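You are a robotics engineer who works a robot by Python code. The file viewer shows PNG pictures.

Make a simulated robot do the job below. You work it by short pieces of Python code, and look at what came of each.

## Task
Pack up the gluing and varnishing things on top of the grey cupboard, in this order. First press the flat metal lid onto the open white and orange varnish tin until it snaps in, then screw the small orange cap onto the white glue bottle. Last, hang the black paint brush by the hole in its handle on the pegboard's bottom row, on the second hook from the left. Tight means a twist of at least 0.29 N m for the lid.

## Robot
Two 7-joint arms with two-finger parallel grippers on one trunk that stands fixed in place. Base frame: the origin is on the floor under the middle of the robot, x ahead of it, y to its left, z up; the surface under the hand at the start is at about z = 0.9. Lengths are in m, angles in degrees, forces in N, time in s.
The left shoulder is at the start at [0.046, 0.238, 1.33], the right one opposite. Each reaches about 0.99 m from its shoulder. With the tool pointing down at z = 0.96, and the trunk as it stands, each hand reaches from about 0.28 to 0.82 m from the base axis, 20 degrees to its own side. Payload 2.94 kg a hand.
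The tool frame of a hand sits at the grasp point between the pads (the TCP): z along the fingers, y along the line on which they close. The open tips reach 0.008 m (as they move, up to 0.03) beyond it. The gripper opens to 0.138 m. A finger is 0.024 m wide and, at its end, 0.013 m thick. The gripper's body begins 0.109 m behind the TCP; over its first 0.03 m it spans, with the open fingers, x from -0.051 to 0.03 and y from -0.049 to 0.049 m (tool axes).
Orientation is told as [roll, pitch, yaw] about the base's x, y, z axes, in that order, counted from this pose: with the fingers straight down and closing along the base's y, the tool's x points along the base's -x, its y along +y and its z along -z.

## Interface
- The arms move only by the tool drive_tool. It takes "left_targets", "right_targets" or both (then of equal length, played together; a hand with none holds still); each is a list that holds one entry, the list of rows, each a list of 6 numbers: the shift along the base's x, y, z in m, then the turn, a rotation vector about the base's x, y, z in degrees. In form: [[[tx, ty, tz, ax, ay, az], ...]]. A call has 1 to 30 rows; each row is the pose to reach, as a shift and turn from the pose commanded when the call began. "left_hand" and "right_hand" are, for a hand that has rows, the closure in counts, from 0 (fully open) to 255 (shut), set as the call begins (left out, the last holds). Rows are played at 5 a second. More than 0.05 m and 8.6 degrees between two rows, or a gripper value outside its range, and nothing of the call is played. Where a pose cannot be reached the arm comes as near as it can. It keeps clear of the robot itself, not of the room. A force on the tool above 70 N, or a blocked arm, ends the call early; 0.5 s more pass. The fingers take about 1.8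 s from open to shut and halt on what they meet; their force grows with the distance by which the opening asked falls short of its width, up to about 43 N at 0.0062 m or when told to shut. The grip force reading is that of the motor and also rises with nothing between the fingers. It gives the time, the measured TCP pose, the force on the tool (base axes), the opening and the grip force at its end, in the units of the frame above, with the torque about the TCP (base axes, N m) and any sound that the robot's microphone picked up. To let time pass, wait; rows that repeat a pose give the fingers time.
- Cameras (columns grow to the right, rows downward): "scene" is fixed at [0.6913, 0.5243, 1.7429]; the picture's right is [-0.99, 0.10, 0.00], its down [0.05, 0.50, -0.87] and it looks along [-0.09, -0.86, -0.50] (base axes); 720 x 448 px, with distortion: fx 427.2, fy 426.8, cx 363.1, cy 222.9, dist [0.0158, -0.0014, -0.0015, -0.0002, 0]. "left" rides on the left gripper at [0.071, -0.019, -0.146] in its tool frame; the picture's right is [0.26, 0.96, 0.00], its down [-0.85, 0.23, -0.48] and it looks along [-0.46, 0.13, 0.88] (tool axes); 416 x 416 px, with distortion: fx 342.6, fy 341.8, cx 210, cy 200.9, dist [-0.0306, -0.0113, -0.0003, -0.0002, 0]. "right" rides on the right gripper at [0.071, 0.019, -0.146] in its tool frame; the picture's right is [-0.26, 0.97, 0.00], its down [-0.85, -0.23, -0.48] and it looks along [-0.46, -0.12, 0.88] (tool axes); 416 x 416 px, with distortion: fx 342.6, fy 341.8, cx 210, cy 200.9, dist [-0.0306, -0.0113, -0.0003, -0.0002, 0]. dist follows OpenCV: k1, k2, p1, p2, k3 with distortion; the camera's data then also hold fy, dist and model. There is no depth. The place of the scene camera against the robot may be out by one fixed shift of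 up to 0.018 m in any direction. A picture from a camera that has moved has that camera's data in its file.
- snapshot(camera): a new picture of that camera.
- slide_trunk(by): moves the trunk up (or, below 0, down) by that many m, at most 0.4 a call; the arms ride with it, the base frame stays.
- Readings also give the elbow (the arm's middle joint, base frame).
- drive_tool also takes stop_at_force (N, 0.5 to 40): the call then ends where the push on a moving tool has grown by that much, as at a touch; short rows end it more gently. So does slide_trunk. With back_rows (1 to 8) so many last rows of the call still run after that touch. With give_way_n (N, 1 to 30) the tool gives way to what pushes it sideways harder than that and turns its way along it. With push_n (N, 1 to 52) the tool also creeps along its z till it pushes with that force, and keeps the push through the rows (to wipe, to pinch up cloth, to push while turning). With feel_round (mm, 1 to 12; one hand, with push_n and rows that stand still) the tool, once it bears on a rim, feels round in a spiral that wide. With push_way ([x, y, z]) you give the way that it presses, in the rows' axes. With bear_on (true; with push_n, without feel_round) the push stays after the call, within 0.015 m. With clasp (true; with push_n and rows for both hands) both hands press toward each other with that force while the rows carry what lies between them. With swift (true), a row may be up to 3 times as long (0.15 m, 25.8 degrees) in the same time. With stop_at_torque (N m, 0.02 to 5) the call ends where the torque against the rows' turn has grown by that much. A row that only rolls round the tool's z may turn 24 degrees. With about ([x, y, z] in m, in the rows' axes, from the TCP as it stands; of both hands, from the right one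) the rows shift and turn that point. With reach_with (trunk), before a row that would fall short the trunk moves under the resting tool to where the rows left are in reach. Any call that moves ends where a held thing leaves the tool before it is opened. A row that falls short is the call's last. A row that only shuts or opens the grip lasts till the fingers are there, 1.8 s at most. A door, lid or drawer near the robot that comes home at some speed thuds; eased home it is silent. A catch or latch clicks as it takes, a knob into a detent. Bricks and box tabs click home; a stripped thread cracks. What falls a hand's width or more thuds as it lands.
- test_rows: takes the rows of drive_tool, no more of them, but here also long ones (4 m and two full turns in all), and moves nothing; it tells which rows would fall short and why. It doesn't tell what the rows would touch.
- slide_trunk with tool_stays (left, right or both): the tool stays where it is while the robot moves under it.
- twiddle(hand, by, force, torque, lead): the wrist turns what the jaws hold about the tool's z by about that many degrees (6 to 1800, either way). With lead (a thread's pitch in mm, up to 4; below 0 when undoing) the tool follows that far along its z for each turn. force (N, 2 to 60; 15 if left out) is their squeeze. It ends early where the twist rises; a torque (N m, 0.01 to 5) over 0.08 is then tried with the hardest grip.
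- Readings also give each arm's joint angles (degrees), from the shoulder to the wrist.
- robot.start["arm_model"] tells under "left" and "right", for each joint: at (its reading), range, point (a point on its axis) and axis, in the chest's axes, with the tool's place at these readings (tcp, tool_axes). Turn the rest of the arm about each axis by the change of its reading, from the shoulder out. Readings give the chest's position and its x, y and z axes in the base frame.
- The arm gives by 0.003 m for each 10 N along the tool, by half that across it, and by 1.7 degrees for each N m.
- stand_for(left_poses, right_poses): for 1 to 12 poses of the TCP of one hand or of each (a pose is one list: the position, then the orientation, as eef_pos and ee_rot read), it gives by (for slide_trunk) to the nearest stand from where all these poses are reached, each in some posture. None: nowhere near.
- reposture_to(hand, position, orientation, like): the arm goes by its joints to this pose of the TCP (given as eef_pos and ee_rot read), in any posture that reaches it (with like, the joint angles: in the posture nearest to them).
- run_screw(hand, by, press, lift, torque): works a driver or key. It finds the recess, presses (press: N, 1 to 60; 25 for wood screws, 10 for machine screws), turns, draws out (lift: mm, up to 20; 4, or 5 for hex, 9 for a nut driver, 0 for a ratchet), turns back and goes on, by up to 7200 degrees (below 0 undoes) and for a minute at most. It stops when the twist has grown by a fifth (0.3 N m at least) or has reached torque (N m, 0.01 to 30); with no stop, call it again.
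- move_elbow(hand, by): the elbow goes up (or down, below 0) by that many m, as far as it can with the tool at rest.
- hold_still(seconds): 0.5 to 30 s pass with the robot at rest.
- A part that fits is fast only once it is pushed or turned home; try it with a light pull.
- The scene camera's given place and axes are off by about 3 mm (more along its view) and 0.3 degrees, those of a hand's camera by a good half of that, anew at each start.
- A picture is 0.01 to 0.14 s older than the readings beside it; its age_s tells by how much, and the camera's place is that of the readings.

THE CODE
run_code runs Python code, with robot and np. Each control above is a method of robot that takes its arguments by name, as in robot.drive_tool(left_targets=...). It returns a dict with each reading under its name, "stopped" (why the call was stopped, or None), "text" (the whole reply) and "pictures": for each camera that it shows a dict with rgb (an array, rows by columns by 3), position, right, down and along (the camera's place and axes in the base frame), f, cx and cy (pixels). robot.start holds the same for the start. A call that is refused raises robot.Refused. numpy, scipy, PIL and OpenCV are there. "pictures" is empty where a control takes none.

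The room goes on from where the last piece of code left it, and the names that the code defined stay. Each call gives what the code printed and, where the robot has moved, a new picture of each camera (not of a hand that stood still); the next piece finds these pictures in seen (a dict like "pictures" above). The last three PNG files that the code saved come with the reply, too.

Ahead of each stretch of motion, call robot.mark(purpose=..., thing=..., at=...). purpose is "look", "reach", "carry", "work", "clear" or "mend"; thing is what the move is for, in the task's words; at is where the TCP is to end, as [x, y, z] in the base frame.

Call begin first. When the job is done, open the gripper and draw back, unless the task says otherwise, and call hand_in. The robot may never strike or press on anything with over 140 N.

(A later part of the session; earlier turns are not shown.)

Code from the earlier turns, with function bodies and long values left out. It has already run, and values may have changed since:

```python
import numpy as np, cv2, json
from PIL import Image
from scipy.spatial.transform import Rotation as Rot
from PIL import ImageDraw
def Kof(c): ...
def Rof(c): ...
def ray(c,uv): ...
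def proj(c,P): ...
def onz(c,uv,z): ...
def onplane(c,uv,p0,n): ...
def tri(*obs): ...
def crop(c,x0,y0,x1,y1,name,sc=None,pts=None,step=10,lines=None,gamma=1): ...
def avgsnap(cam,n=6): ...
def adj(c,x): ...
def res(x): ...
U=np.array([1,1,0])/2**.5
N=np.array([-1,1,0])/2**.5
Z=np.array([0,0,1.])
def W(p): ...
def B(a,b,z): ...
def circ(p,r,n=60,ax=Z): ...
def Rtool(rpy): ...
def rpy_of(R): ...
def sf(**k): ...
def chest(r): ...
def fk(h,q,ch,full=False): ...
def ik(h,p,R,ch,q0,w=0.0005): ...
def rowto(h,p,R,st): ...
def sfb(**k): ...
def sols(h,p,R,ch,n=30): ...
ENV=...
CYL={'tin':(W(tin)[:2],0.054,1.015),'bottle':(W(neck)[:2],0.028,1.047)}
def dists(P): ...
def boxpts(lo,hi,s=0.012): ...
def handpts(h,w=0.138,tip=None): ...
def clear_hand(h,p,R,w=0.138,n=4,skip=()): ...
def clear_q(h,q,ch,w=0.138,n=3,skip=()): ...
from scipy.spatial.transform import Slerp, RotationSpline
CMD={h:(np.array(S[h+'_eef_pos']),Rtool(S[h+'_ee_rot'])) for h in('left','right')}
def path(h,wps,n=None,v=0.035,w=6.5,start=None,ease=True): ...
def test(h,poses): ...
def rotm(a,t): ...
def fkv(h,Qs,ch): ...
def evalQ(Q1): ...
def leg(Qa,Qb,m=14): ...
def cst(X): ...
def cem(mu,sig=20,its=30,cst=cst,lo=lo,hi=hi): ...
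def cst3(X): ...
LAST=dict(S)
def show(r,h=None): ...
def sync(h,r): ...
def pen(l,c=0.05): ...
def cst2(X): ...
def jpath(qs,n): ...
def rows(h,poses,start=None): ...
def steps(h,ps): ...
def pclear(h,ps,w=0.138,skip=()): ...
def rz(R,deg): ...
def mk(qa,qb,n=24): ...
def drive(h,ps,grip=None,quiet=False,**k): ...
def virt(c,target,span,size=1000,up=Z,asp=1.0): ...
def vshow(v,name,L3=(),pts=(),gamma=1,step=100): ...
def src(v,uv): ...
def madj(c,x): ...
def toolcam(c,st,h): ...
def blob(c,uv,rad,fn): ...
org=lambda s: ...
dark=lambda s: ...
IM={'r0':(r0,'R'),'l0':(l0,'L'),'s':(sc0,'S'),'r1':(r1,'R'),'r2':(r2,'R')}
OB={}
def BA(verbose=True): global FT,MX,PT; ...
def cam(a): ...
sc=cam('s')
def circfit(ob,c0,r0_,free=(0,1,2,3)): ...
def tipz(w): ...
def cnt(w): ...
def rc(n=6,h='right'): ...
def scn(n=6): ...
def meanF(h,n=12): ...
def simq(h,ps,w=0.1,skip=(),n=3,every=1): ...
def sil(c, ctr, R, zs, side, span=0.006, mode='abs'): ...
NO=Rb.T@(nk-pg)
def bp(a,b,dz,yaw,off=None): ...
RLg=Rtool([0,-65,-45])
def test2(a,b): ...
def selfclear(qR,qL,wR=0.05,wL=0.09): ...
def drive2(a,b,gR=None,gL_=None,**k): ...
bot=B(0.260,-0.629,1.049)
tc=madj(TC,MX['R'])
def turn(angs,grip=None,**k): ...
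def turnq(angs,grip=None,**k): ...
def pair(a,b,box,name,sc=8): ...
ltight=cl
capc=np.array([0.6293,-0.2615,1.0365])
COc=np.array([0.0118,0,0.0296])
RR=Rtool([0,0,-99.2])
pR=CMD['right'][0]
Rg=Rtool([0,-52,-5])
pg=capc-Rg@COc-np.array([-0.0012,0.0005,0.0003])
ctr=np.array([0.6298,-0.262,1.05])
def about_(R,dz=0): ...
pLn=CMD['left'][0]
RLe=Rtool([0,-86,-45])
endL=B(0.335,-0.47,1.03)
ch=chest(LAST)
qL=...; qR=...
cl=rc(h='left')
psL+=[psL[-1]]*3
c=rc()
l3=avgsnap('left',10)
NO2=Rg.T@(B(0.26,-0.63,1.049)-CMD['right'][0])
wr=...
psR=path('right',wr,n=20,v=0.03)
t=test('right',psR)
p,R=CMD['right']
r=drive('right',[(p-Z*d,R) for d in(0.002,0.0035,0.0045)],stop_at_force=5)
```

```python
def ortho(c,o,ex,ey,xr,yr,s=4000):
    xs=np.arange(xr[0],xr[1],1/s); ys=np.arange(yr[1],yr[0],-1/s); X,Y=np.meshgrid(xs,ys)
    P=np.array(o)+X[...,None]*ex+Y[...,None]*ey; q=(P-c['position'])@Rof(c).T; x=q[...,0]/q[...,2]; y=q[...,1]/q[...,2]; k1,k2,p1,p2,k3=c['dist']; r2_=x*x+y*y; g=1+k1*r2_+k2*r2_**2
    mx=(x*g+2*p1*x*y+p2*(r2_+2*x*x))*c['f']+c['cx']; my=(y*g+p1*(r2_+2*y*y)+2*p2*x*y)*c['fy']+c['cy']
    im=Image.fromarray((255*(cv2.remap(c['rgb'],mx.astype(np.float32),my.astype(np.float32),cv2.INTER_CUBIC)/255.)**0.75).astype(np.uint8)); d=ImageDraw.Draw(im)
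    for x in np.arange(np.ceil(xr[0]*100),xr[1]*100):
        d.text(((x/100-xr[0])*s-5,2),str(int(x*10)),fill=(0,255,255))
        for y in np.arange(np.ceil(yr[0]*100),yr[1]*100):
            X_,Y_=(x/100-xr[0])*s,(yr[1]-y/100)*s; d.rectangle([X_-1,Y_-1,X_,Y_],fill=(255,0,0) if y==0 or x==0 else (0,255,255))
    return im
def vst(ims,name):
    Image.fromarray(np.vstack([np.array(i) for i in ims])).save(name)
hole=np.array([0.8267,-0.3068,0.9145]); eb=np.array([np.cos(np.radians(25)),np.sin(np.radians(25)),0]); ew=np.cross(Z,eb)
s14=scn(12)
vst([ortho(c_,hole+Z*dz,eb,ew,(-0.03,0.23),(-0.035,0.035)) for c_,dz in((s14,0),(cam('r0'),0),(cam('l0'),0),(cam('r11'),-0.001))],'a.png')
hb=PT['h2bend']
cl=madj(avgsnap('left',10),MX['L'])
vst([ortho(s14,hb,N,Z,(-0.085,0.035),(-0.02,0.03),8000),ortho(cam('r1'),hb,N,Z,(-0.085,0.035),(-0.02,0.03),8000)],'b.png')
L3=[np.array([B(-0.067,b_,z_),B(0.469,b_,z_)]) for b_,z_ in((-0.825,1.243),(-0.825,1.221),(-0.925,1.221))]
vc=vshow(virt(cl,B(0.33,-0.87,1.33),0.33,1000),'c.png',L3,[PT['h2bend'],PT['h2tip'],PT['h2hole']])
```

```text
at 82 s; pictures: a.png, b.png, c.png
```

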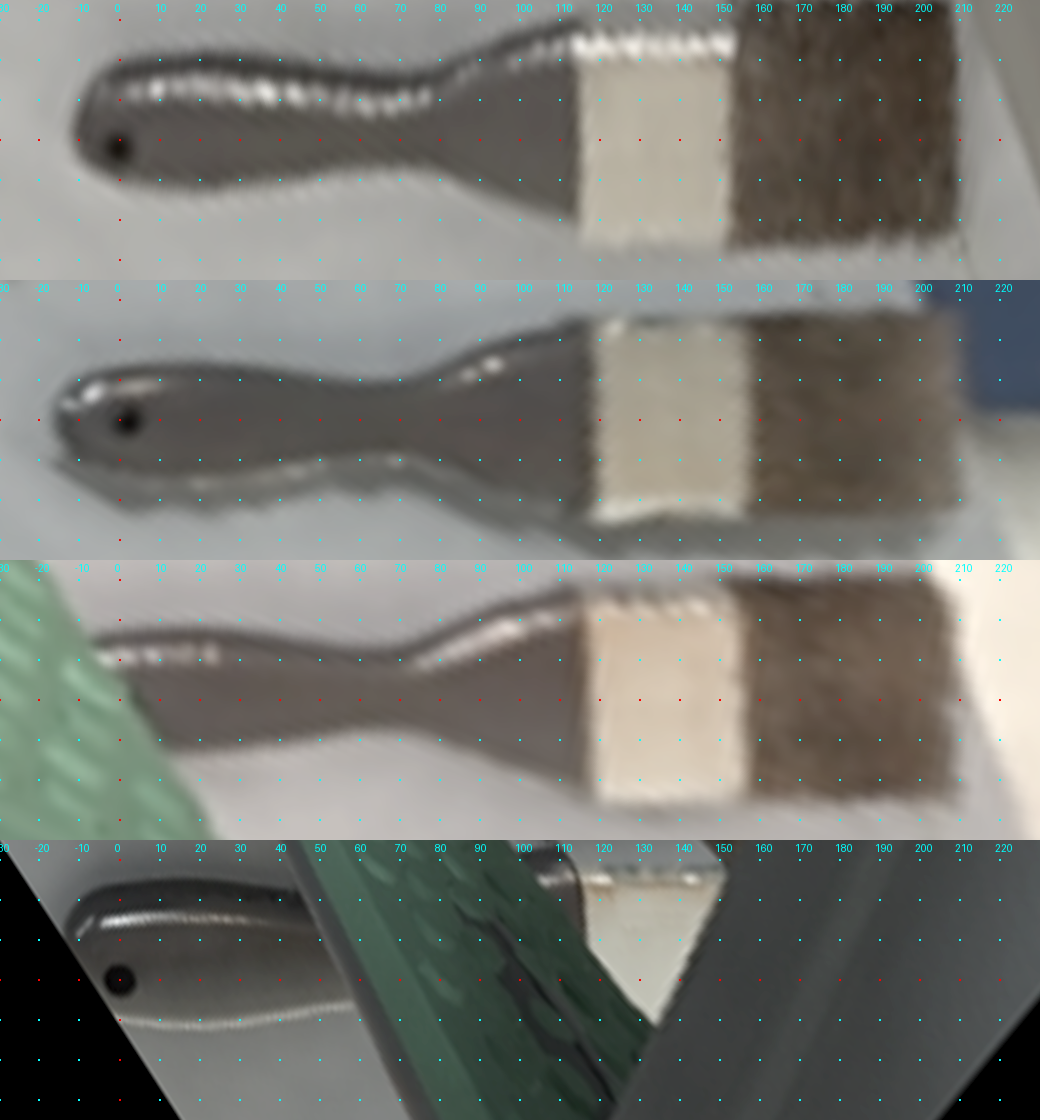

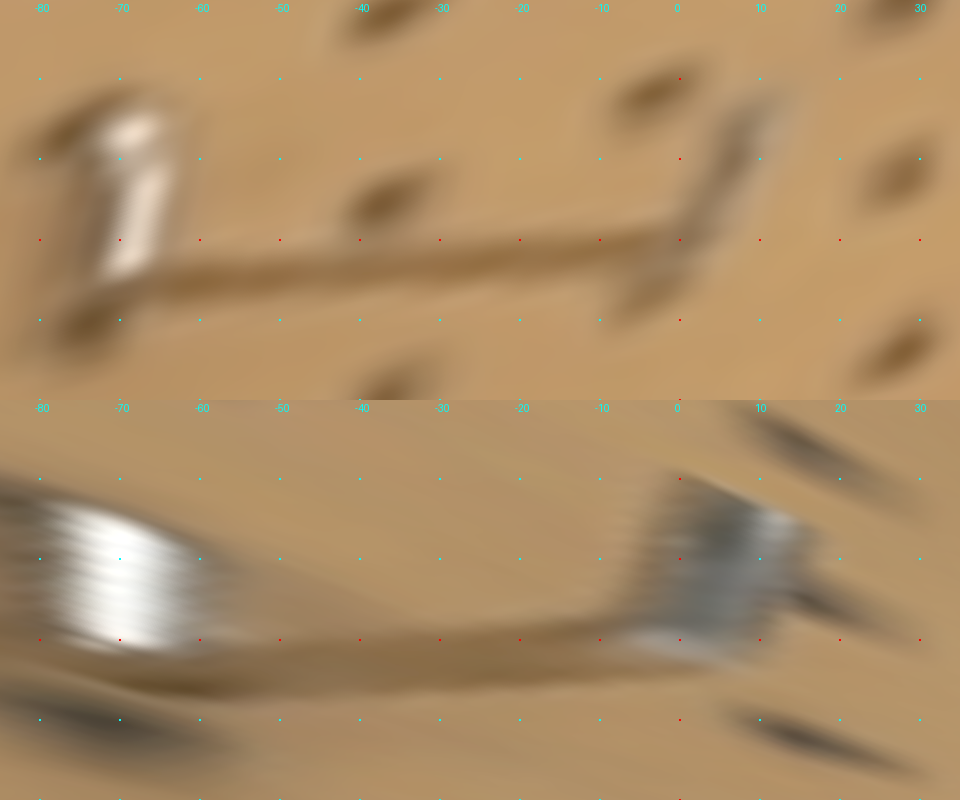

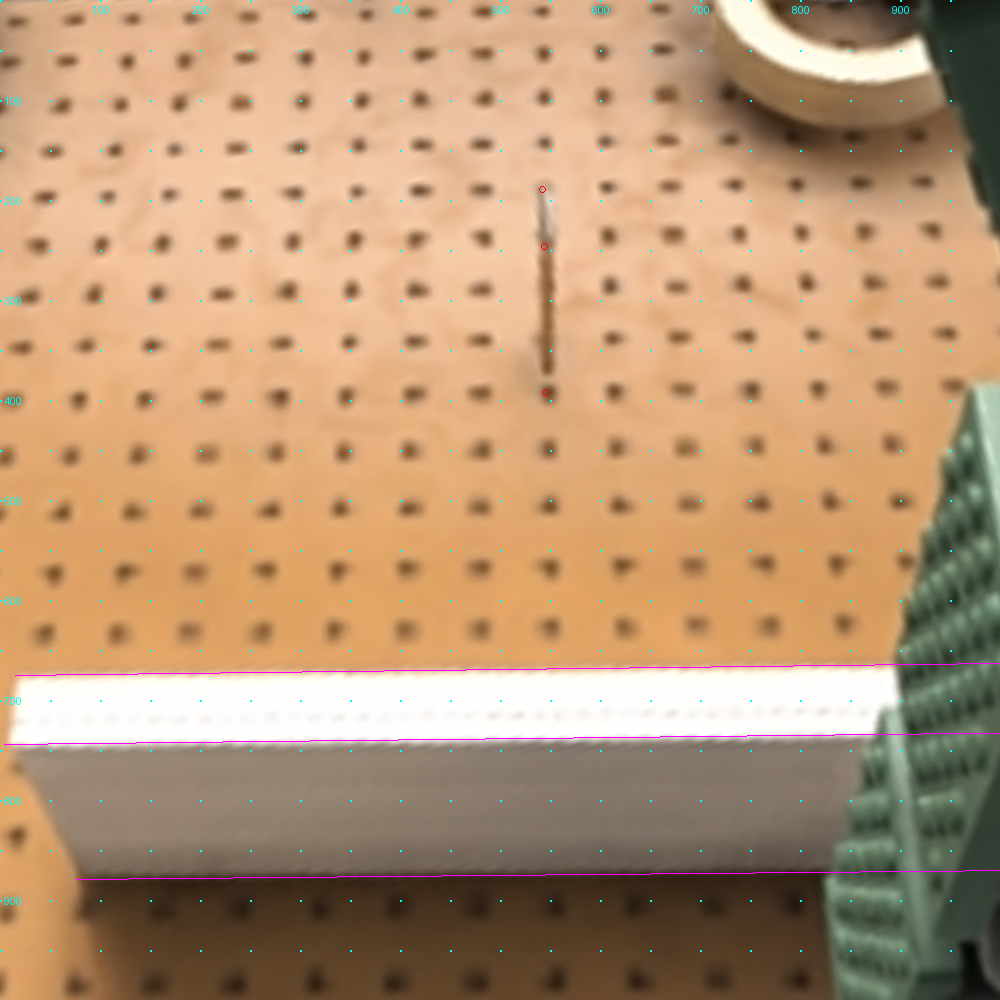

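```python
hole=np.array([0.8272,-0.3068,0.9135]); YB=25.3
Rbr0=Rot.from_euler('z',YB,degrees=True).as_matrix()
ch=chest(LAST); sh=fk('right',LAST['right_joint angles'],ch,True)[2][1]
def grasp(phi,s):
    Rt=Rtool([0,-phi,0]); return np.array([s,0,-0.0125])-Rt@np.array([0.0118,0,0.029]),Rt
def Rbrush(th,psi):
    t,p=np.radians([th,psi]); n=N*np.cos(t)+Z*np.sin(t); e=np.cos(p)*(N*np.sin(t)-Z*np.cos(t))+np.sin(p)*U; return np.c_[e,np.cross(n,e),n]
def wd(p,R,dz=0): return np.linalg.norm(p-0.257*R[:,2]-sh-Z*dz)
for s_ in(0.035,0.05,0.065):
    for phi in(28,32,36,40):
        g,Rt=grasp(phi,s_); o=[round(wd(hole+Rbr0@g,Rbr0@Rt),3)]
        for psi in(0,45,60,75,90):
            Rb_=Rbrush(57,psi); H=PT['h2tip']+Rb_[:,2]*0.015; o.append((psi,round(wd(H+Rb_@g,Rb_@Rt),3),round(wd(H+Rb_@g,Rb_@Rt,0.2),3)))
        print(s_,phi,[tuple(map(float,x)) if isinstance(x,tuple) else float(x) for x in o])
```

```text
0.035 28 [0.721, (0.0, 0.835, 0.757), (45.0, 0.78, 0.7), (60.0, 0.757, 0.677), (75.0, 0.734, 0.655), (90.0, 0.712, 0.635)]
0.035 32 [0.709, (0.0, 0.849, 0.773), (45.0, 0.784, 0.705), (60.0, 0.756, 0.678), (75.0, 0.729, 0.651), (90.0, 0.703, 0.627)]
0.035 36 [0.697, (0.0, 0.863, 0.788), (45.0, 0.789, 0.711), (60.0, 0.757, 0.68), (75.0, 0.725, 0.649), (90.0, 0.694, 0.62)]
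0.035 40 [0.687, (0.0, 0.877, 0.803), (45.0, 0.793, 0.717), (60.0, 0.758, 0.682), (75.0, 0.721, 0.647), (90.0, 0.687, 0.615)]
0.05 28 [0.733, (0.0, 0.822, 0.746), (45.0, 0.776, 0.698), (60.0, 0.757, 0.679), (75.0, 0.738, 0.66), (90.0, 0.72, 0.644)]
0.05 32 [0.721, (0.0, 0.837, 0.761), (45.0, 0.78, 0.702), (60.0, 0.756, 0.679), (75.0, 0.733, 0.656), (90.0, 0.711, 0.636)]
0.05 36 [0.709, (0.0, 0.851, 0.776), (45.0, 0.784, 0.708), (60.0, 0.756, 0.68), (75.0, 0.728, 0.653), (90.0, 0.702, 0.629)]
0.05 40 [0.699, (0.0, 0.864, 0.792), (45.0, 0.789, 0.714), (60.0, 0.757, 0.682), (75.0, 0.724, 0.651), (90.0, 0.694, 0.623)]
0.065 28 [0.746, (0.0, 0.81, 0.734), (45.0, 0.773, 0.696), (60.0, 0.757, 0.68), (75.0, 0.742, 0.666), (90.0, 0.728, 0.653)]
0.065 32 [0.733, (0.0, 0.824, 0.749), (45.0, 0.776, 0.7), (60.0, 0.756, 0.68), (75.0, 0.737, 0.661), (90.0, 0.718, 0.644)]
0.065 36 [0.721, (0.0, 0.838, 0.765), (45.0, 0.78, 0.705), (60.0, 0.756, 0.681), (75.0, 0.732, 0.658), (90.0, 0.709, 0.637)]
0.065 40 [0.711, (0.0, 0.852, 0.78), (45.0, 0.784, 0.711), (60.0, 0.756, 0.683), (75.0, 0.728, 0.656), (90.0, 0.701, 0.631)]
at 82 s; pictures: none, as the robot has not moved
```

```python
def armcaps(h,q,ch):
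    p,R,pts=fk(h,q,ch,True); q2=np.array(q,float);q2[5]+=1; ax=Rot.from_matrix(fk(h,q2,ch)[1]@R.T).as_rotvec(); ax/=np.linalg.norm(ax)
    return p,R,pts,ax
p,R,pts,ax=armcaps('right',LAST['right_joint angles'],ch); print(ax)
SG=1 if ax[2]<0 else -1
L3=[np.array([pts[1],pts[3],pts[5],p]),circ(pts[5]+SG*ax*0.11,0.04,ax=ax),circ(pts[5]-SG*ax*0.05,0.045,ax=ax),np.array([pts[5]+SG*ax*0.08,pts[3]+SG*ax*0.02])]
vshow(virt(s14,pts[5],0.6,1000),'a.png',L3)
def clear_q(h,q,ch,w=0.138,n=3,skip=()):
    p,R,pts,ax=armcaps(h,q,ch); o=clear_hand(h,p,R,w,n,skip)
    for k,a,b,r in (('upper',pts[1],pts[3],0.06),('fore',pts[3],pts[5]+SG*ax*0.08,0.05),('wrist',pts[5]-SG*ax*0.025,pts[5]+SG*ax*0.085,0.052)):
        for e,d in dists(np.linspace(a,b,20)).items():
            if e not in skip: o.append((round(float(d.min()-r),3),k,e))
    return sorted(o)[:n]
CYL['bottle']=(np.array([0.032,-0.887]),0.028,1.01); CYL['neck']=(np.array([0.032,-0.887]),0.016,1.052)
ENV['shelf']=((-0.07,-0.93,1.22),(0.472,-0.824,1.243)); ENV['cup']=((-0.175,-0.945,0),(0.574,-0.49,0.900))
PHI=35; SC_=0.045
g,Rt=grasp(PHI,SC_); gbr=hole+Rbr0@g; Rgb=Rbr0@Rt; prb=gbr+Z*0.04-eb*0.01
p,R=CMD['right']
psR=[(p+Z*0.001,R)]*3+path('right',[(p+N*0.04+Z*0.025,R),(p+N*0.085+U*0.12+Z*0.03,Rtool([0,-50,-25])),(prb+Z*0.05-U*0.08+N*0.035,Rtool([0,-40,12])),(prb,Rgb)],n=17)
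print(steps('right',psR),test('right',psR+[(gbr,Rgb)])); q=simq('right',psR+[(gbr,Rgb)],0.052); print(selfclear(q,LAST['left_joint angles']))
```

```text
[ 0.5719 -0.2755  0.7727]
{'n': 20, 'len': np.float64(0.46), 'rot': 73, 'maxd': np.float64(0.035), 'maxw': np.float64(5.8)} every row is in reach
0 [ 48.  85. -65. 109.  28. -71. 102.] 0.0 [-0.29 -0.55  1.3 ] [(0.01, 'fing', 'neck'), (0.026, 'fing', 'bottle'), (0.034, 'body', 'shelf')]
1 [ 48.  85. -65. 109.  28. -71. 102.] 0.0 [-0.29 -0.55  1.3 ] [(0.01, 'fing', 'neck'), (0.026, 'fing', 'bottle'), (0.034, 'body', 'shelf')]
2 [ 48.  85. -65. 109.  28. -71. 102.] 0.0 [-0.29 -0.55  1.3 ] [(0.01, 'fing', 'neck'), (0.026, 'fing', 'bottle'), (0.034, 'body', 'shelf')]
3 [ 48.  87. -65. 112.  29. -72. 103.] 0.0 [-0.3  -0.55  1.3 ] [(0.007, 'fing', 'neck'), (0.034, 'fing', 'bottle'), (0.036, 'body', 'shelf')]
4 [ 48.  88. -65. 117.  30. -75. 104.] 0.0 [-0.31 -0.54  1.31] [(0.024, 'fing', 'neck'), (0.041, 'body', 'shelf'), (0.046, 'fing', 'ybox')]
5 [ 49.  88. -64. 119.  30. -75. 103.] 0.0 [-0.31 -0.54  1.32] [(0.033, 'fing', 'neck'), (0.04, 'fing', 'ybox'), (0.052, 'body', 'shelf')]
6 [ 50.  87. -64. 120.  30. -74. 100.] 0.0 [-0.3  -0.55  1.31] [(0.038, 'fing', 'ybox'), (0.04, 'fing', 'neck'), (0.052, 'fing', 'tin')]
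7 [ 52.  85. -65. 120.  30. -72.  97.] 0.0 [-0.29 -0.55  1.3 ] [(0.053, 'fing', 'tin'), (0.058, 'fing', 'ybox'), (0.06, 'fing', 'neck')]
8 [ 53.  82. -65. 119.  30. -71.  93.] 0.0 [-0.27 -0.56  1.3 ] [(0.055, 'fing', 'tin'), (0.07, 'body', 'shelf'), (0.084, 'fing', 'ybox')]
9 [ 55.  81. -65. 118.  32. -68.  89.] 0.0 [-0.26 -0.56  1.3 ] [(0.049, 'fing', 'tin'), (0.07, 'body', 'shelf'), (0.095, 'fing', 'shelf')]
10 [ 56.  79. -66. 116.  34. -64.  83.] 0.0 [-0.25 -0.57  1.29] [(0.044, 'fing', 'tin'), (0.069, 'body', 'shelf'), (0.099, 'fing', 'shelf')]
11 [ 58.  77. -66. 113.  37. -60.  77.] 0.0 [-0.24 -0.57  1.29] [(0.043, 'fing', 'tin'), (0.069, 'body', 'shelf'), (0.105, 'fing', 'shelf')]
12 [ 59.  74. -67. 110.  40. -56.  71.] 0.0 [-0.22 -0.57  1.28] [(0.05, 'fing', 'tin'), (0.07, 'body', 'shelf'), (0.114, 'fing', 'shelf')]
13 [ 60.  72. -69. 106.  44. -52.  64.] 0.0 [-0.2  -0.58  1.28] [(0.063, 'fing', 'tin'), (0.072, 'body', 'shelf'), (0.106, 'wrist', 'shelf')]
14 [ 62.  69. -70. 101.  50. -48.  55.] 0.0 [-0.19 -0.58  1.27] [(0.068, 'body', 'shelf'), (0.071, 'fing', 'tin'), (0.086, 'wrist', 'shelf')]
15 [ 64.  66. -71.  95.  57. -45.  45.] 0.0 [-0.16 -0.58  1.27] [(0.056, 'body', 'shelf'), (0.063, 'wrist', 'shelf'), (0.082, 'fing', 'tin')]
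16 [ 66.  61. -72.  87.  64. -43.  34.] 0.0 [-0.13 -0.58  1.26] [(0.042, 'wrist', 'shelf'), (0.044, 'body', 'shelf'), (0.077, 'fing', 'cup')]
17 [ 68.  56. -72.  78.  72. -43.  22.] 0.0 [-0.1  -0.58  1.26] [(0.02, 'wrist', 'shelf'), (0.028, 'body', 'shelf'), (0.061, 'fing', 'cup')]
18 [ 69.  50. -71.  67.  80. -44.  10.] 0.0 [-0.06 -0.57  1.25] [(0.006, 'wrist', 'shelf'), (0.013, 'body', 'shelf'), (0.048, 'fing', 'cup')]
19 [ 70.  47. -70.  61.  83. -45.   3.] 0.0 [-0.04 -0.57  1.24] [(0.002, 'wrist', 'shelf'), (0.005, 'body', 'shelf'), (0.041, 'fing', 'cup')]
20 [ 69.  42. -70.  53.  84. -43.  -2.] 0.0 [-0.01 -0.55  1.22] [(0.001, 'fing', 'cup'), (0.015, 'body', 'shelf'), (0.034, 'wrist', 'shelf')]
0.217
at 82 s; pictures: scene, a.png
```

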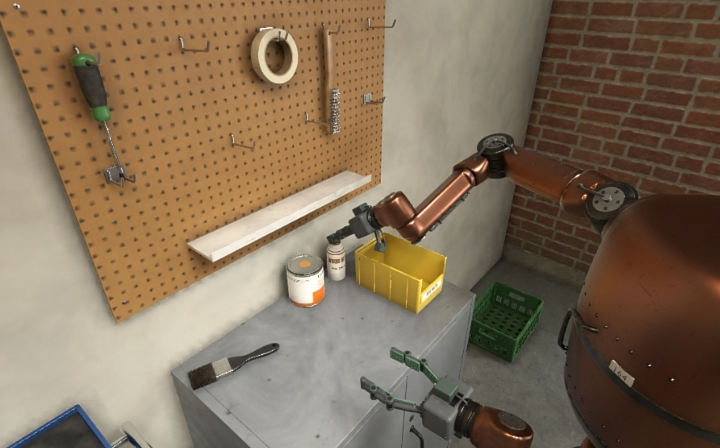

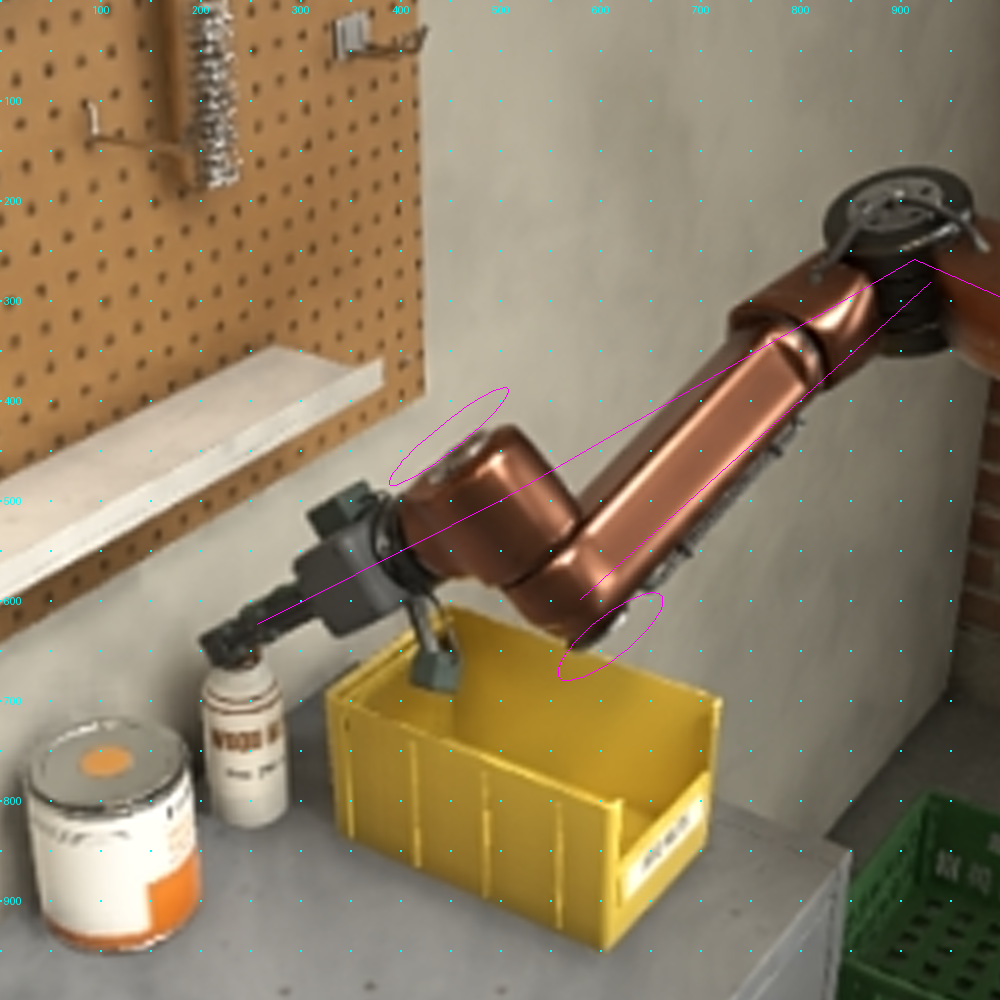

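```python
_hp=handpts
def handpts(h,w=0.138,tip=None):
    d=_hp(h,w,tipz(w)); d['body']=np.vstack([boxpts((-0.033,-0.05,-0.178),(0.033,0.05,-0.109)),boxpts((-0.055,-0.02,-0.185),(-0.033,0.02,-0.12)),np.vstack([circ([0,0,z],0.038,16) for z in np.linspace(-0.26,-0.178,7)])]); return d
def clear_q(h,q,ch,w=0.138,n=3,skip=()):
    p,R,pts,ax=armcaps(h,q,ch); o=clear_hand(h,p,R,w,n,skip)
    for k,a,b,r in (('upper',pts[1],pts[3],0.06),('fore',pts[3],pts[5]+SG*ax*0.075,0.045),('wrist',pts[5]-SG*ax*0.02,pts[5]+SG*ax*0.08,0.043)):
        for e,d in dists(np.linspace(a,b,20)).items():
            if e not in skip: o.append((round(float(d.min()-r),3),k,e))
    return sorted(o)[:n]
PHI=37; SC_=0.045
g,Rt=grasp(PHI,SC_); gbr=hole+Rbr0@g; Rgb=Rbr0@Rt; prb=gbr+Z*0.03+ew*0.012
psR=[(p+Z*0.001,R)]*3+path('right',[(p+N*0.04+Z*0.025,R),(p+N*0.085+U*0.12+Z*0.025,Rtool([0,-50,-25])),(prb+Z*0.035-U*0.07+N*0.035,Rtool([0,-41,12])),(prb,Rgb)],n=17)
t=test('right',psR+[(gbr,Rgb)]); print(steps('right',psR),t)
q=np.array(LAST['right_joint angles']); mins=[]
for p_,R_ in psR+[(gbr,Rgb)]:
    q=ik('right',p_,R_,ch,q)[0]; mins.append(clear_q('right',q,ch,0.052,1,('cup','neck'))[0])
print(mins)
assert t.startswith('every') and min(mins)[0]>0.02
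robot.mark(purpose='clear',thing='white glue bottle',at=(p+N*0.04+Z*0.025).tolist())
r=drive('right',[(p,R)],grip=cnt(0.052),quiet=True); assert r['right_grip_width']>0.045
robot.mark(purpose='reach',thing='black paint brush',at=gbr.tolist())
r=drive('right',psR[3:])
r12=avgsnap('right'); IM['r12']=(r12,'R'); c=cam('r12'); st12=dict(LAST)
vst([ortho(c,hole,Rbr0[:,0],Rbr0[:,1],(-0.04,0.22),(-0.04,0.04))],'a.png')
va=vshow(virt(c,hole+eb*0.02,0.09,900),'b.png',[circ(hole,0.004)],gamma=0.7)
```

```text
{'n': 20, 'len': np.float64(0.475), 'rot': 72, 'maxd': np.float64(0.034), 'maxw': np.float64(5.6)} every row is in reach
[(0.026, 'fing', 'bottle'), (0.026, 'fing', 'bottle'), (0.026, 'fing', 'bottle'), (0.033, 'fing', 'bottle'), (0.047, 'fing', 'ybox'), (0.039, 'fing', 'ybox'), (0.035, 'fing', 'ybox'), (0.049, 'fing', 'tin'), (0.052, 'fing', 'tin'), (0.046, 'fing', 'tin'), (0.041, 'fing', 'tin'), (0.042, 'fing', 'tin'), (0.055, 'fing', 'tin'), (0.071, 'fing', 'tin'), (0.086, 'fing', 'tin'), (0.095, 'body', 'shelf'), (0.076, 'wrist', 'shelf'), (0.054, 'wrist', 'shelf'), (0.038, 'wrist', 'shelf'), (0.032, 'wrist', 'shelf'), (0.051, 'wrist', 'shelf')]
err mm [-0.  -0.4  3.2] deg 0.19 stopped None
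time: 87.6
right_eef_pos: [0.854, -0.2795, 0.9607]
right_ee_rot: [0.3, -36.8, 25.1]
right_wrist_force: [0.3, 0.0, -0.3]
right_moment: [0.02, 0.0, 0.0]
right_grip_width: 0.0517
right_finger_force: 0.0
right_joint angles: [70.6, 46.8, -74.5, 62.6, 83.3, -40.3, 6.0]
right_elbow: [0.3729, -0.4293, 1.2429]
right joints allow a turn about the tool's z of: [170.0, -180.0]
trunk travel left (down, up): [-0.464, 0.27]
chest position: [0.0118, 0.0005, 1.2919]
err mm [-1.6  0.6 -0.6] deg 0.31 stopped None
at 88 s; pictures: scene, right, a.png, b.png
```

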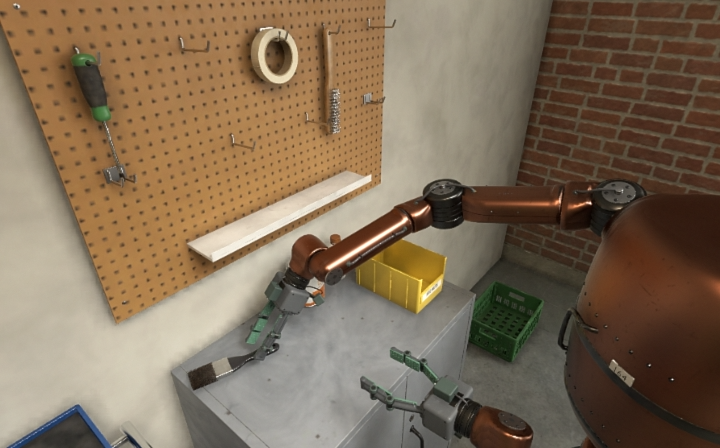

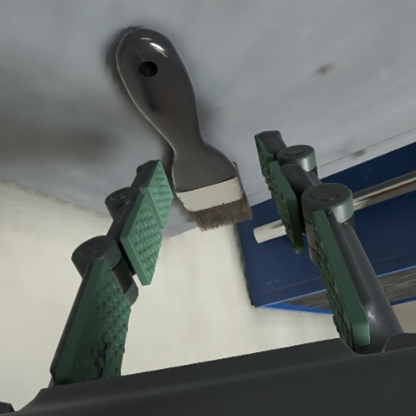

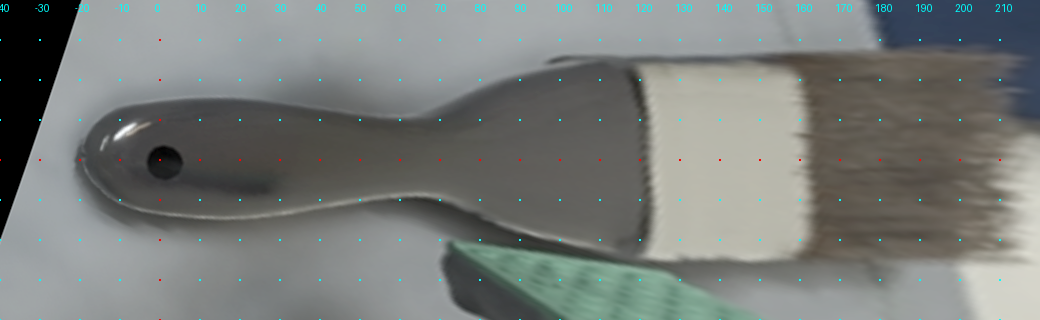

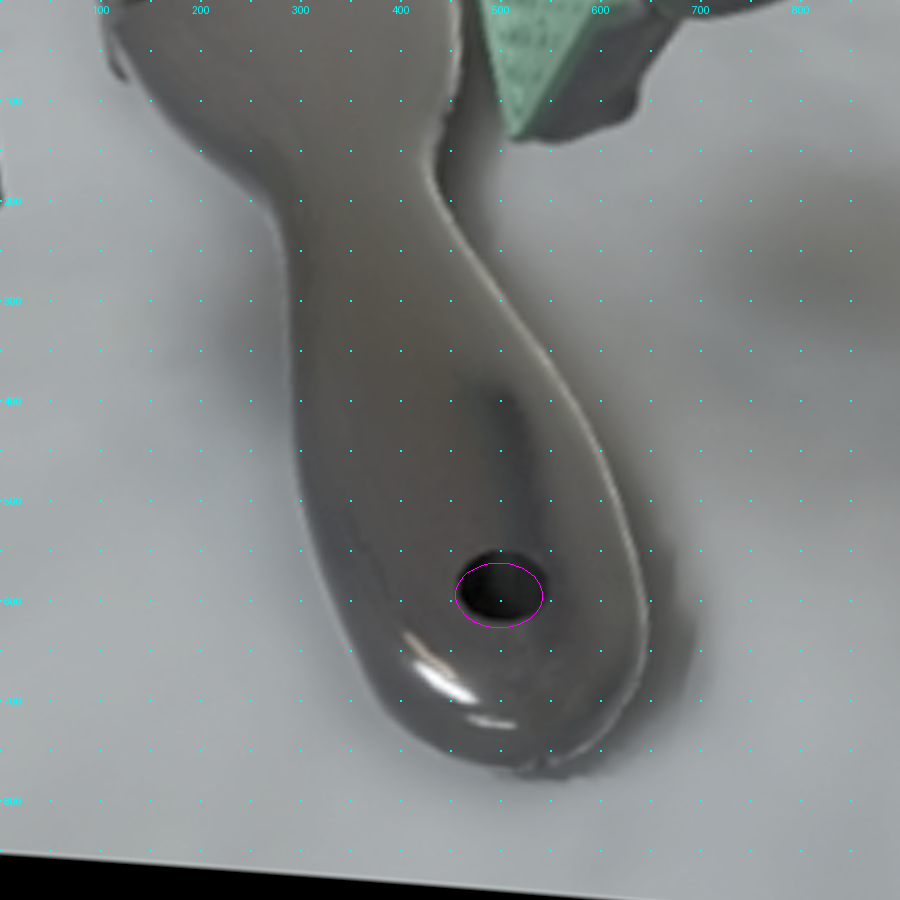

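```python
OBh={'r12':src(va,(502.5,585.5))}
gb_=gbr+np.array([0.0016,-0.0006,0.0005])
r=drive('right',path('right',[(gb_+Z*0.016+ew*0.002,Rgb),(gb_,Rgb)],n=6),grip=cnt(0.04),quiet=True); print(r['right_wrist_force'],r['right_eef_pos'])
r13=avgsnap('right'); IM['r13']=(r13,'R'); st13=dict(LAST)
assert np.linalg.norm(r['right_wrist_force'])<4
r=drive('right',[CMD['right']],grip=cnt(0.013))
r14=avgsnap('right'); IM['r14']=(r14,'R'); c=cam('r14'); st14=dict(LAST)
vst([ortho(cam(k),hole+Z*0.001,Rbr0[:,0],Rbr0[:,1],(-0.04,0.22),(-0.04,0.04)) for k in('r13','r14')],'a.png')
va=vshow(virt(c,hole+eb*0.02,0.09,900),'b.png',[circ(hole+Z*0.001,0.004)],gamma=0.6)
```

```text
err mm [-1.2  0.8  0.9] deg 0.31 stopped None
[-0.9, 0.2, 0.2] [0.861, -0.2908, 0.9327]
time: 90.2
right_eef_pos: [0.8614, -0.2909, 0.9322]
right_ee_rot: [0.4, -36.8, 25.1]
right_wrist_force: [0.1, -0.4, 0.6]
right_mean force: [0.0, 0.03, 0.2]
right_moment: [0.02, 0.02, 0.03]
right_grip_width: 0.0265
right_finger_force: 40.1
right_joint angles: [68.8, 43.5, -73.0, 55.6, 85.9, -39.1, -0.5]
right_elbow: [0.3743, -0.4107, 1.2233]
right joints allow a turn about the tool's z of: [170.0, -170.0]
trunk travel left (down, up): [-0.464, 0.27]
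chest position: [0.012, 0.0007, 1.2918]
err mm [-0.8  0.7  0.4] deg 0.38 stopped None
at 90 s; pictures: scene, right, a.png, b.png
```

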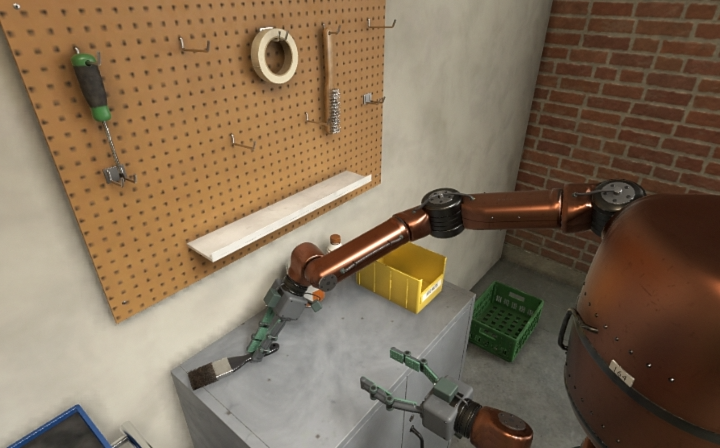

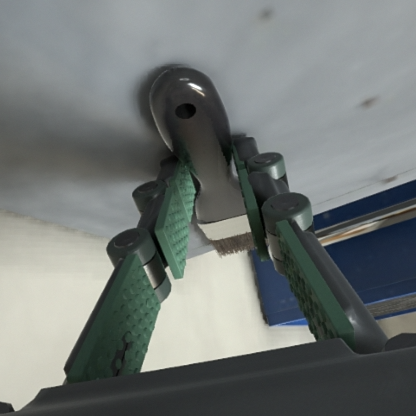

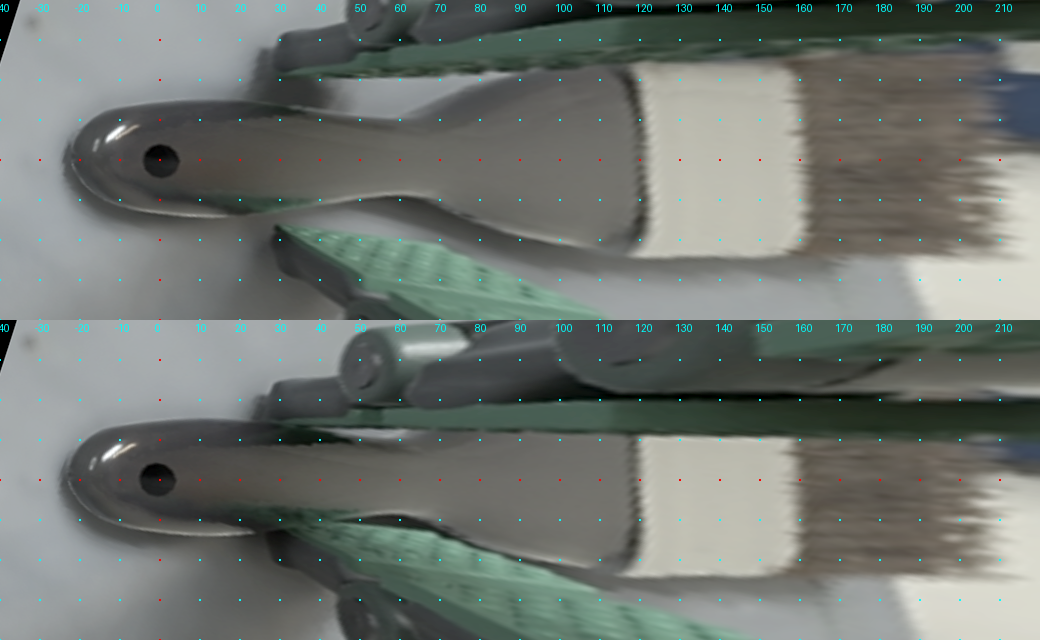

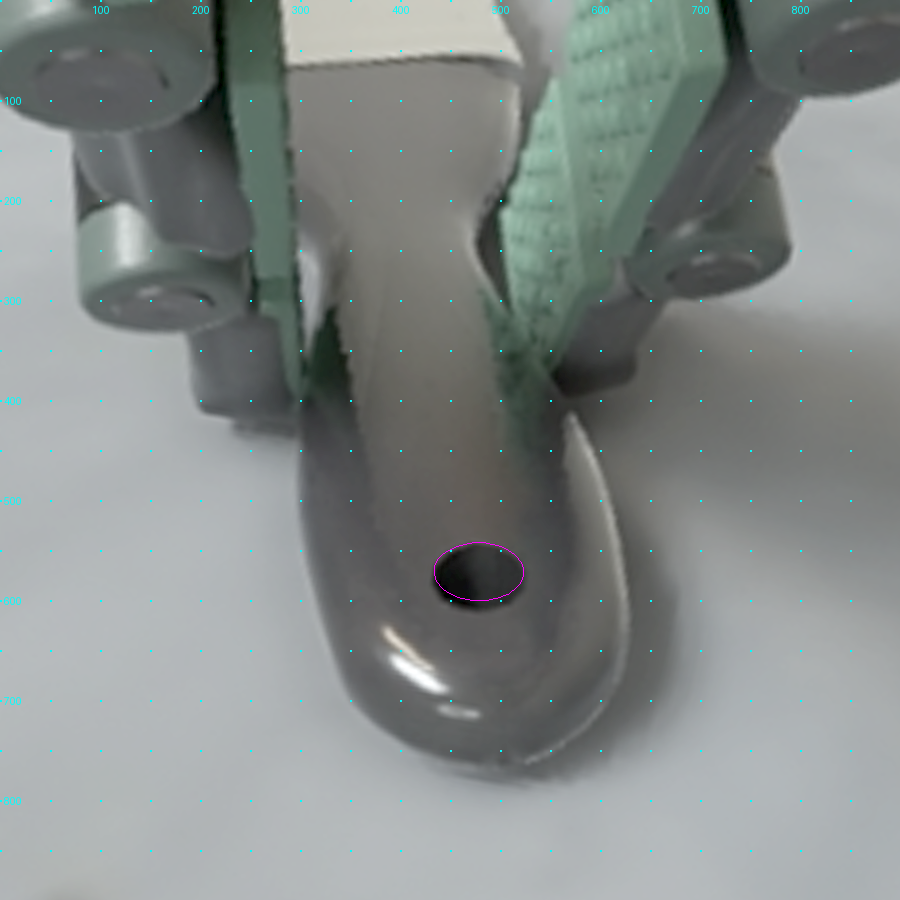

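```python
uvh=src(va,(477,576)); print(uvh)
hh,e=tri((cam('r12'),OBh['r12']),(c,uvh),(cam('r2'),OB['hole']['r2']),(cam('r0'),OB['hole']['r0']),(sc,OB['hole']['s']),(cam('r11'),proj(cam('r11'),[0.8267,-0.3068,0.9135]))); print(hh,e)
Dh=np.linalg.norm(hh-c['position']); o,d=ray(tc,uvh); HT=o+d*Dh; print('hole in tool',HT,Rtool(LAST['right_ee_rot']).T@(hh-LAST['right_eef_pos']))
Rm=Rtool([0.35,-36.8,25.1]); RBT=Rm.T@Rbr0
BRP=np.vstack([boxpts((-0.013,-0.013,-0.014),(0.09,0.013,0),0.006),boxpts((0.09,-0.026,-0.014),(0.208,0.026,0.001),0.008)])
def hpose(H,Rb_): R=Rb_@RBT.T; return (H-R@HT,R)
def clear_brush(p,R,n=2,skip=()):
    P=p+R@HT+BRP@(R@RBT).T; return sorted((round(float(d.min()),3),'brush',e) for e,d in dists(P).items() if e not in skip)[:n]
TIP=PT['h2tip'].copy(); BEND=PT['h2bend'].copy()
Rth=Rbrush(57,88); pth,Rtt=hpose(TIP+Rth[:,2]*0.036,Rth); print(pth,rpy_of(Rtt),wd(pth,Rtt))
p,R=CMD['right']
sl=Slerp([0,1],Rot.from_matrix([R,Rtt]))
psR=path('right',[(p+Z*0.018+N*0.004,R),(p+Z*0.07+N*0.065-U*0.015,sl(0.1).as_matrix()),(p+Z*0.27+N*0.095-U*0.04,sl(0.5).as_matrix()),(pth+N*0.04-Z*0.03,sl(0.92).as_matrix()),(pth,Rtt)],n=22)
print(steps('right',psR),test('right',psR))
q=np.array(LAST['right_joint angles']);ch=chest(LAST)
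for p_,R_ in psR:
    q,e,_=ik('right',p_,R_,ch,q); print(q.round(0),round(e,1),clear_q('right',q,ch,0.027,2,('cup',)),clear_brush(p_,R_,2,('cup',)))
qth=q
```

```text
[185.5204 110.987 ]
[ 0.8265 -0.3069  0.9156] [[0.8, 0.1], [0.3, 2.2], [-0.4, -0.7], [-0.2, -0.2], [0.1, 0.4], [-1.5, 1.7]]
hole in tool [ 0.0409  0.0001 -0.01  ] [ 0.0406  0.0004 -0.0097]
[ 0.8242 -0.3248  1.4838] [-38.255  -29.2542  68.4608] 0.7036820008166085
{'n': 22, 'len': np.float64(0.615), 'rot': 39, 'maxd': np.float64(0.033), 'maxw': np.float64(2.3)} every row is in reach
[ 69.  45. -73.  58.  85. -40.   2.] 0.0 [(0.04, 'wrist', 'shelf'), (0.061, 'body', 'shelf')] [(0.048, 'brush', 'trolley'), (0.052, 'brush', 'wall')]
[ 70.  48. -74.  65.  81. -40.   7.] 0.0 [(0.033, 'wrist', 'shelf'), (0.055, 'body', 'shelf')] [(0.049, 'brush', 'trolley'), (0.064, 'brush', 'wall')]
[ 70.  52. -75.  76.  74. -41.  16.] 0.0 [(0.048, 'wrist', 'shelf'), (0.074, 'body', 'shelf')] [(0.055, 'brush', 'trolley'), (0.093, 'brush', 'wall')]
[ 70.  56. -75.  84.  69. -43.  22.] 0.0 [(0.068, 'wrist', 'shelf'), (0.081, 'body', 'shelf')] [(0.062, 'brush', 'trolley'), (0.117, 'brush', 'wall')]
[ 71.  58. -74.  88.  68. -44.  23.] 0.0 [(0.076, 'body', 'shelf'), (0.079, 'wrist', 'shelf')] [(0.067, 'brush', 'trolley'), (0.127, 'brush', 'wall')]
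[ 72.  61. -74.  92.  67. -46.  24.] 0.0 [(0.076, 'body', 'shelf'), (0.09, 'wrist', 'shelf')] [(0.075, 'brush', 'trolley'), (0.136, 'brush', 'wall')]
[ 74.  63. -74.  95.  67. -49.  23.] 0.0 [(0.075, 'body', 'shelf'), (0.106, 'wrist', 'shelf')] [(0.091, 'brush', 'trolley'), (0.133, 'brush', 'board')]
[ 76.  65. -73.  98.  68. -51.  22.] 0.0 [(0.077, 'body', 'shelf'), (0.093, 'fing', 'shelf')] [(0.113, 'brush', 'trolley'), (0.125, 'brush', 'shelf')]
[ 79.  66. -72.  99.  69. -53.  21.] 0.0 [(0.083, 'fing', 'shelf'), (0.084, 'body', 'shelf')] [(0.098, 'brush', 'shelf'), (0.135, 'brush', 'board')]
[ 81.  67. -72. 100.  71. -55.  19.] 0.0 [(0.075, 'fing', 'shelf'), (0.088, 'body', 'shelf')] [(0.075, 'brush', 'shelf'), (0.14, 'brush', 'board')]
[ 84.  68. -71. 100.  72. -58.  16.] 0.0 [(0.071, 'fing', 'shelf'), (0.097, 'body', 'shelf')] [(0.06, 'brush', 'shelf'), (0.143, 'brush', 'board')]
[ 86.  68. -70. 100.  74. -60.  14.] 0.0 [(0.067, 'fing', 'shelf'), (0.112, 'body', 'shelf')] [(0.053, 'brush', 'shelf'), (0.145, 'brush', 'board')]
[ 89.  68. -69.  98.  76. -62.  11.] 0.0 [(0.064, 'fing', 'shelf'), (0.115, 'body', 'h2')] [(0.052, 'brush', 'shelf'), (0.145, 'brush', 'board')]
[ 91.  68. -69.  96.  78. -64.   7.] 0.0 [(0.069, 'fing', 'shelf'), (0.107, 'body', 'h2')] [(0.062, 'brush', 'shelf'), (0.125, 'brush', 'h1')]
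[ 94.  68. -68.  94.  80. -66.   3.] 0.0 [(0.087, 'fing', 'shelf'), (0.099, 'fing', 'h2')] [(0.083, 'brush', 'shelf'), (0.098, 'brush', 'h1')]
[ 96.  67. -67.  91.  82. -68.  -1.] 0.0 [(0.081, 'fing', 'h2'), (0.099, 'body', 'h2')] [(0.075, 'brush', 'h1'), (0.106, 'brush', 'h2')]
[ 99.  67. -67.  87.  83. -70.  -5.] 0.0 [(0.065, 'fing', 'h2'), (0.086, 'body', 'tape')] [(0.058, 'brush', 'h1'), (0.083, 'brush', 'h2')]
[101.  65. -66.  83.  84. -72. -10.] 0.0 [(0.055, 'fing', 'h2'), (0.073, 'body', 'tape')] [(0.047, 'brush', 'h1'), (0.062, 'brush', 'h2')]
[103.  64. -66.  78.  85. -73. -14.] 0.0 [(0.047, 'fing', 'h2'), (0.063, 'body', 'tape')] [(0.041, 'brush', 'h1'), (0.048, 'brush', 'h2')]
[105.  63. -66.  73.  86. -74. -20.] 0.0 [(0.047, 'fing', 'h2'), (0.051, 'body', 'tape')] [(0.033, 'brush', 'h1'), (0.034, 'brush', 'h2')]
[107.  60. -66.  65.  86. -74. -26.] 0.0 [(0.03, 'body', 'tape'), (0.046, 'fing', 'h2')] [(0.02, 'brush', 'h2'), (0.028, 'brush', 'h1')]
[107.  59. -66.  61.  87. -74. -30.] 0.0 [(0.02, 'body', 'tape'), (0.038, 'body', 'tophooks')] [(0.019, 'brush', 'h2'), (0.028, 'brush', 'h1')]
at 90 s; pictures: scene
```

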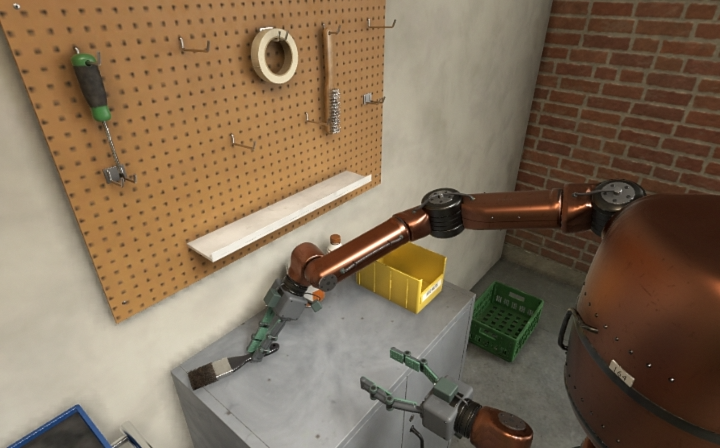

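```python
def tapeL(a,b,z,ro,ri,t): return [circ(B(a,b,z),ro,ax=N),circ(B(a,b,z),ri,ax=N),circ(B(a,b-t,z),ro,ax=N)]
Pt,e=tri((sc,(278.5,55.5)),(cam('r1'),(332,104))); print(W(Pt),e)
print('prong tips',W(tri((sc,(279,30.5)),(cam('r1'),(304.5,57.5)))[0]),W(tri((sc,(286.5,30.5)),(cam('r1'),(323,54)))[0]))
print('h1',W(tri((sc,(134.5,174.5)),(cl,(255.5,317)))[0]),W(onplane(sc,(126,176),B(0,-0.924,0),N)))
L3=tapeL(*W(Pt),0.057,0.039,0.03)
vshow(virt(sc,Pt,0.22,600),'a.png',L3); vshow(virt(cam('r1'),Pt,0.22,600),'b.png',L3); vshow(virt(cl,B(0.56,-0.89,1.42),0.15,600),'c.png',[np.array([B(a_,-0.925,1.415),B(a_,-0.85,1.42)]) for a_ in(0.545,0.58)]);
```

```text
[ 0.1843 -0.894   1.5885] [[-0.3, 0.0], [0.4, -0.4]]
prong tips [ 0.1974 -0.8677  1.6413] [ 0.1759 -0.8683  1.6396]
h1 [ 0.5523 -0.866   1.4408] [ 0.5496 -0.924   1.4171]
at 90 s; pictures: a.png, b.png, c.png
```

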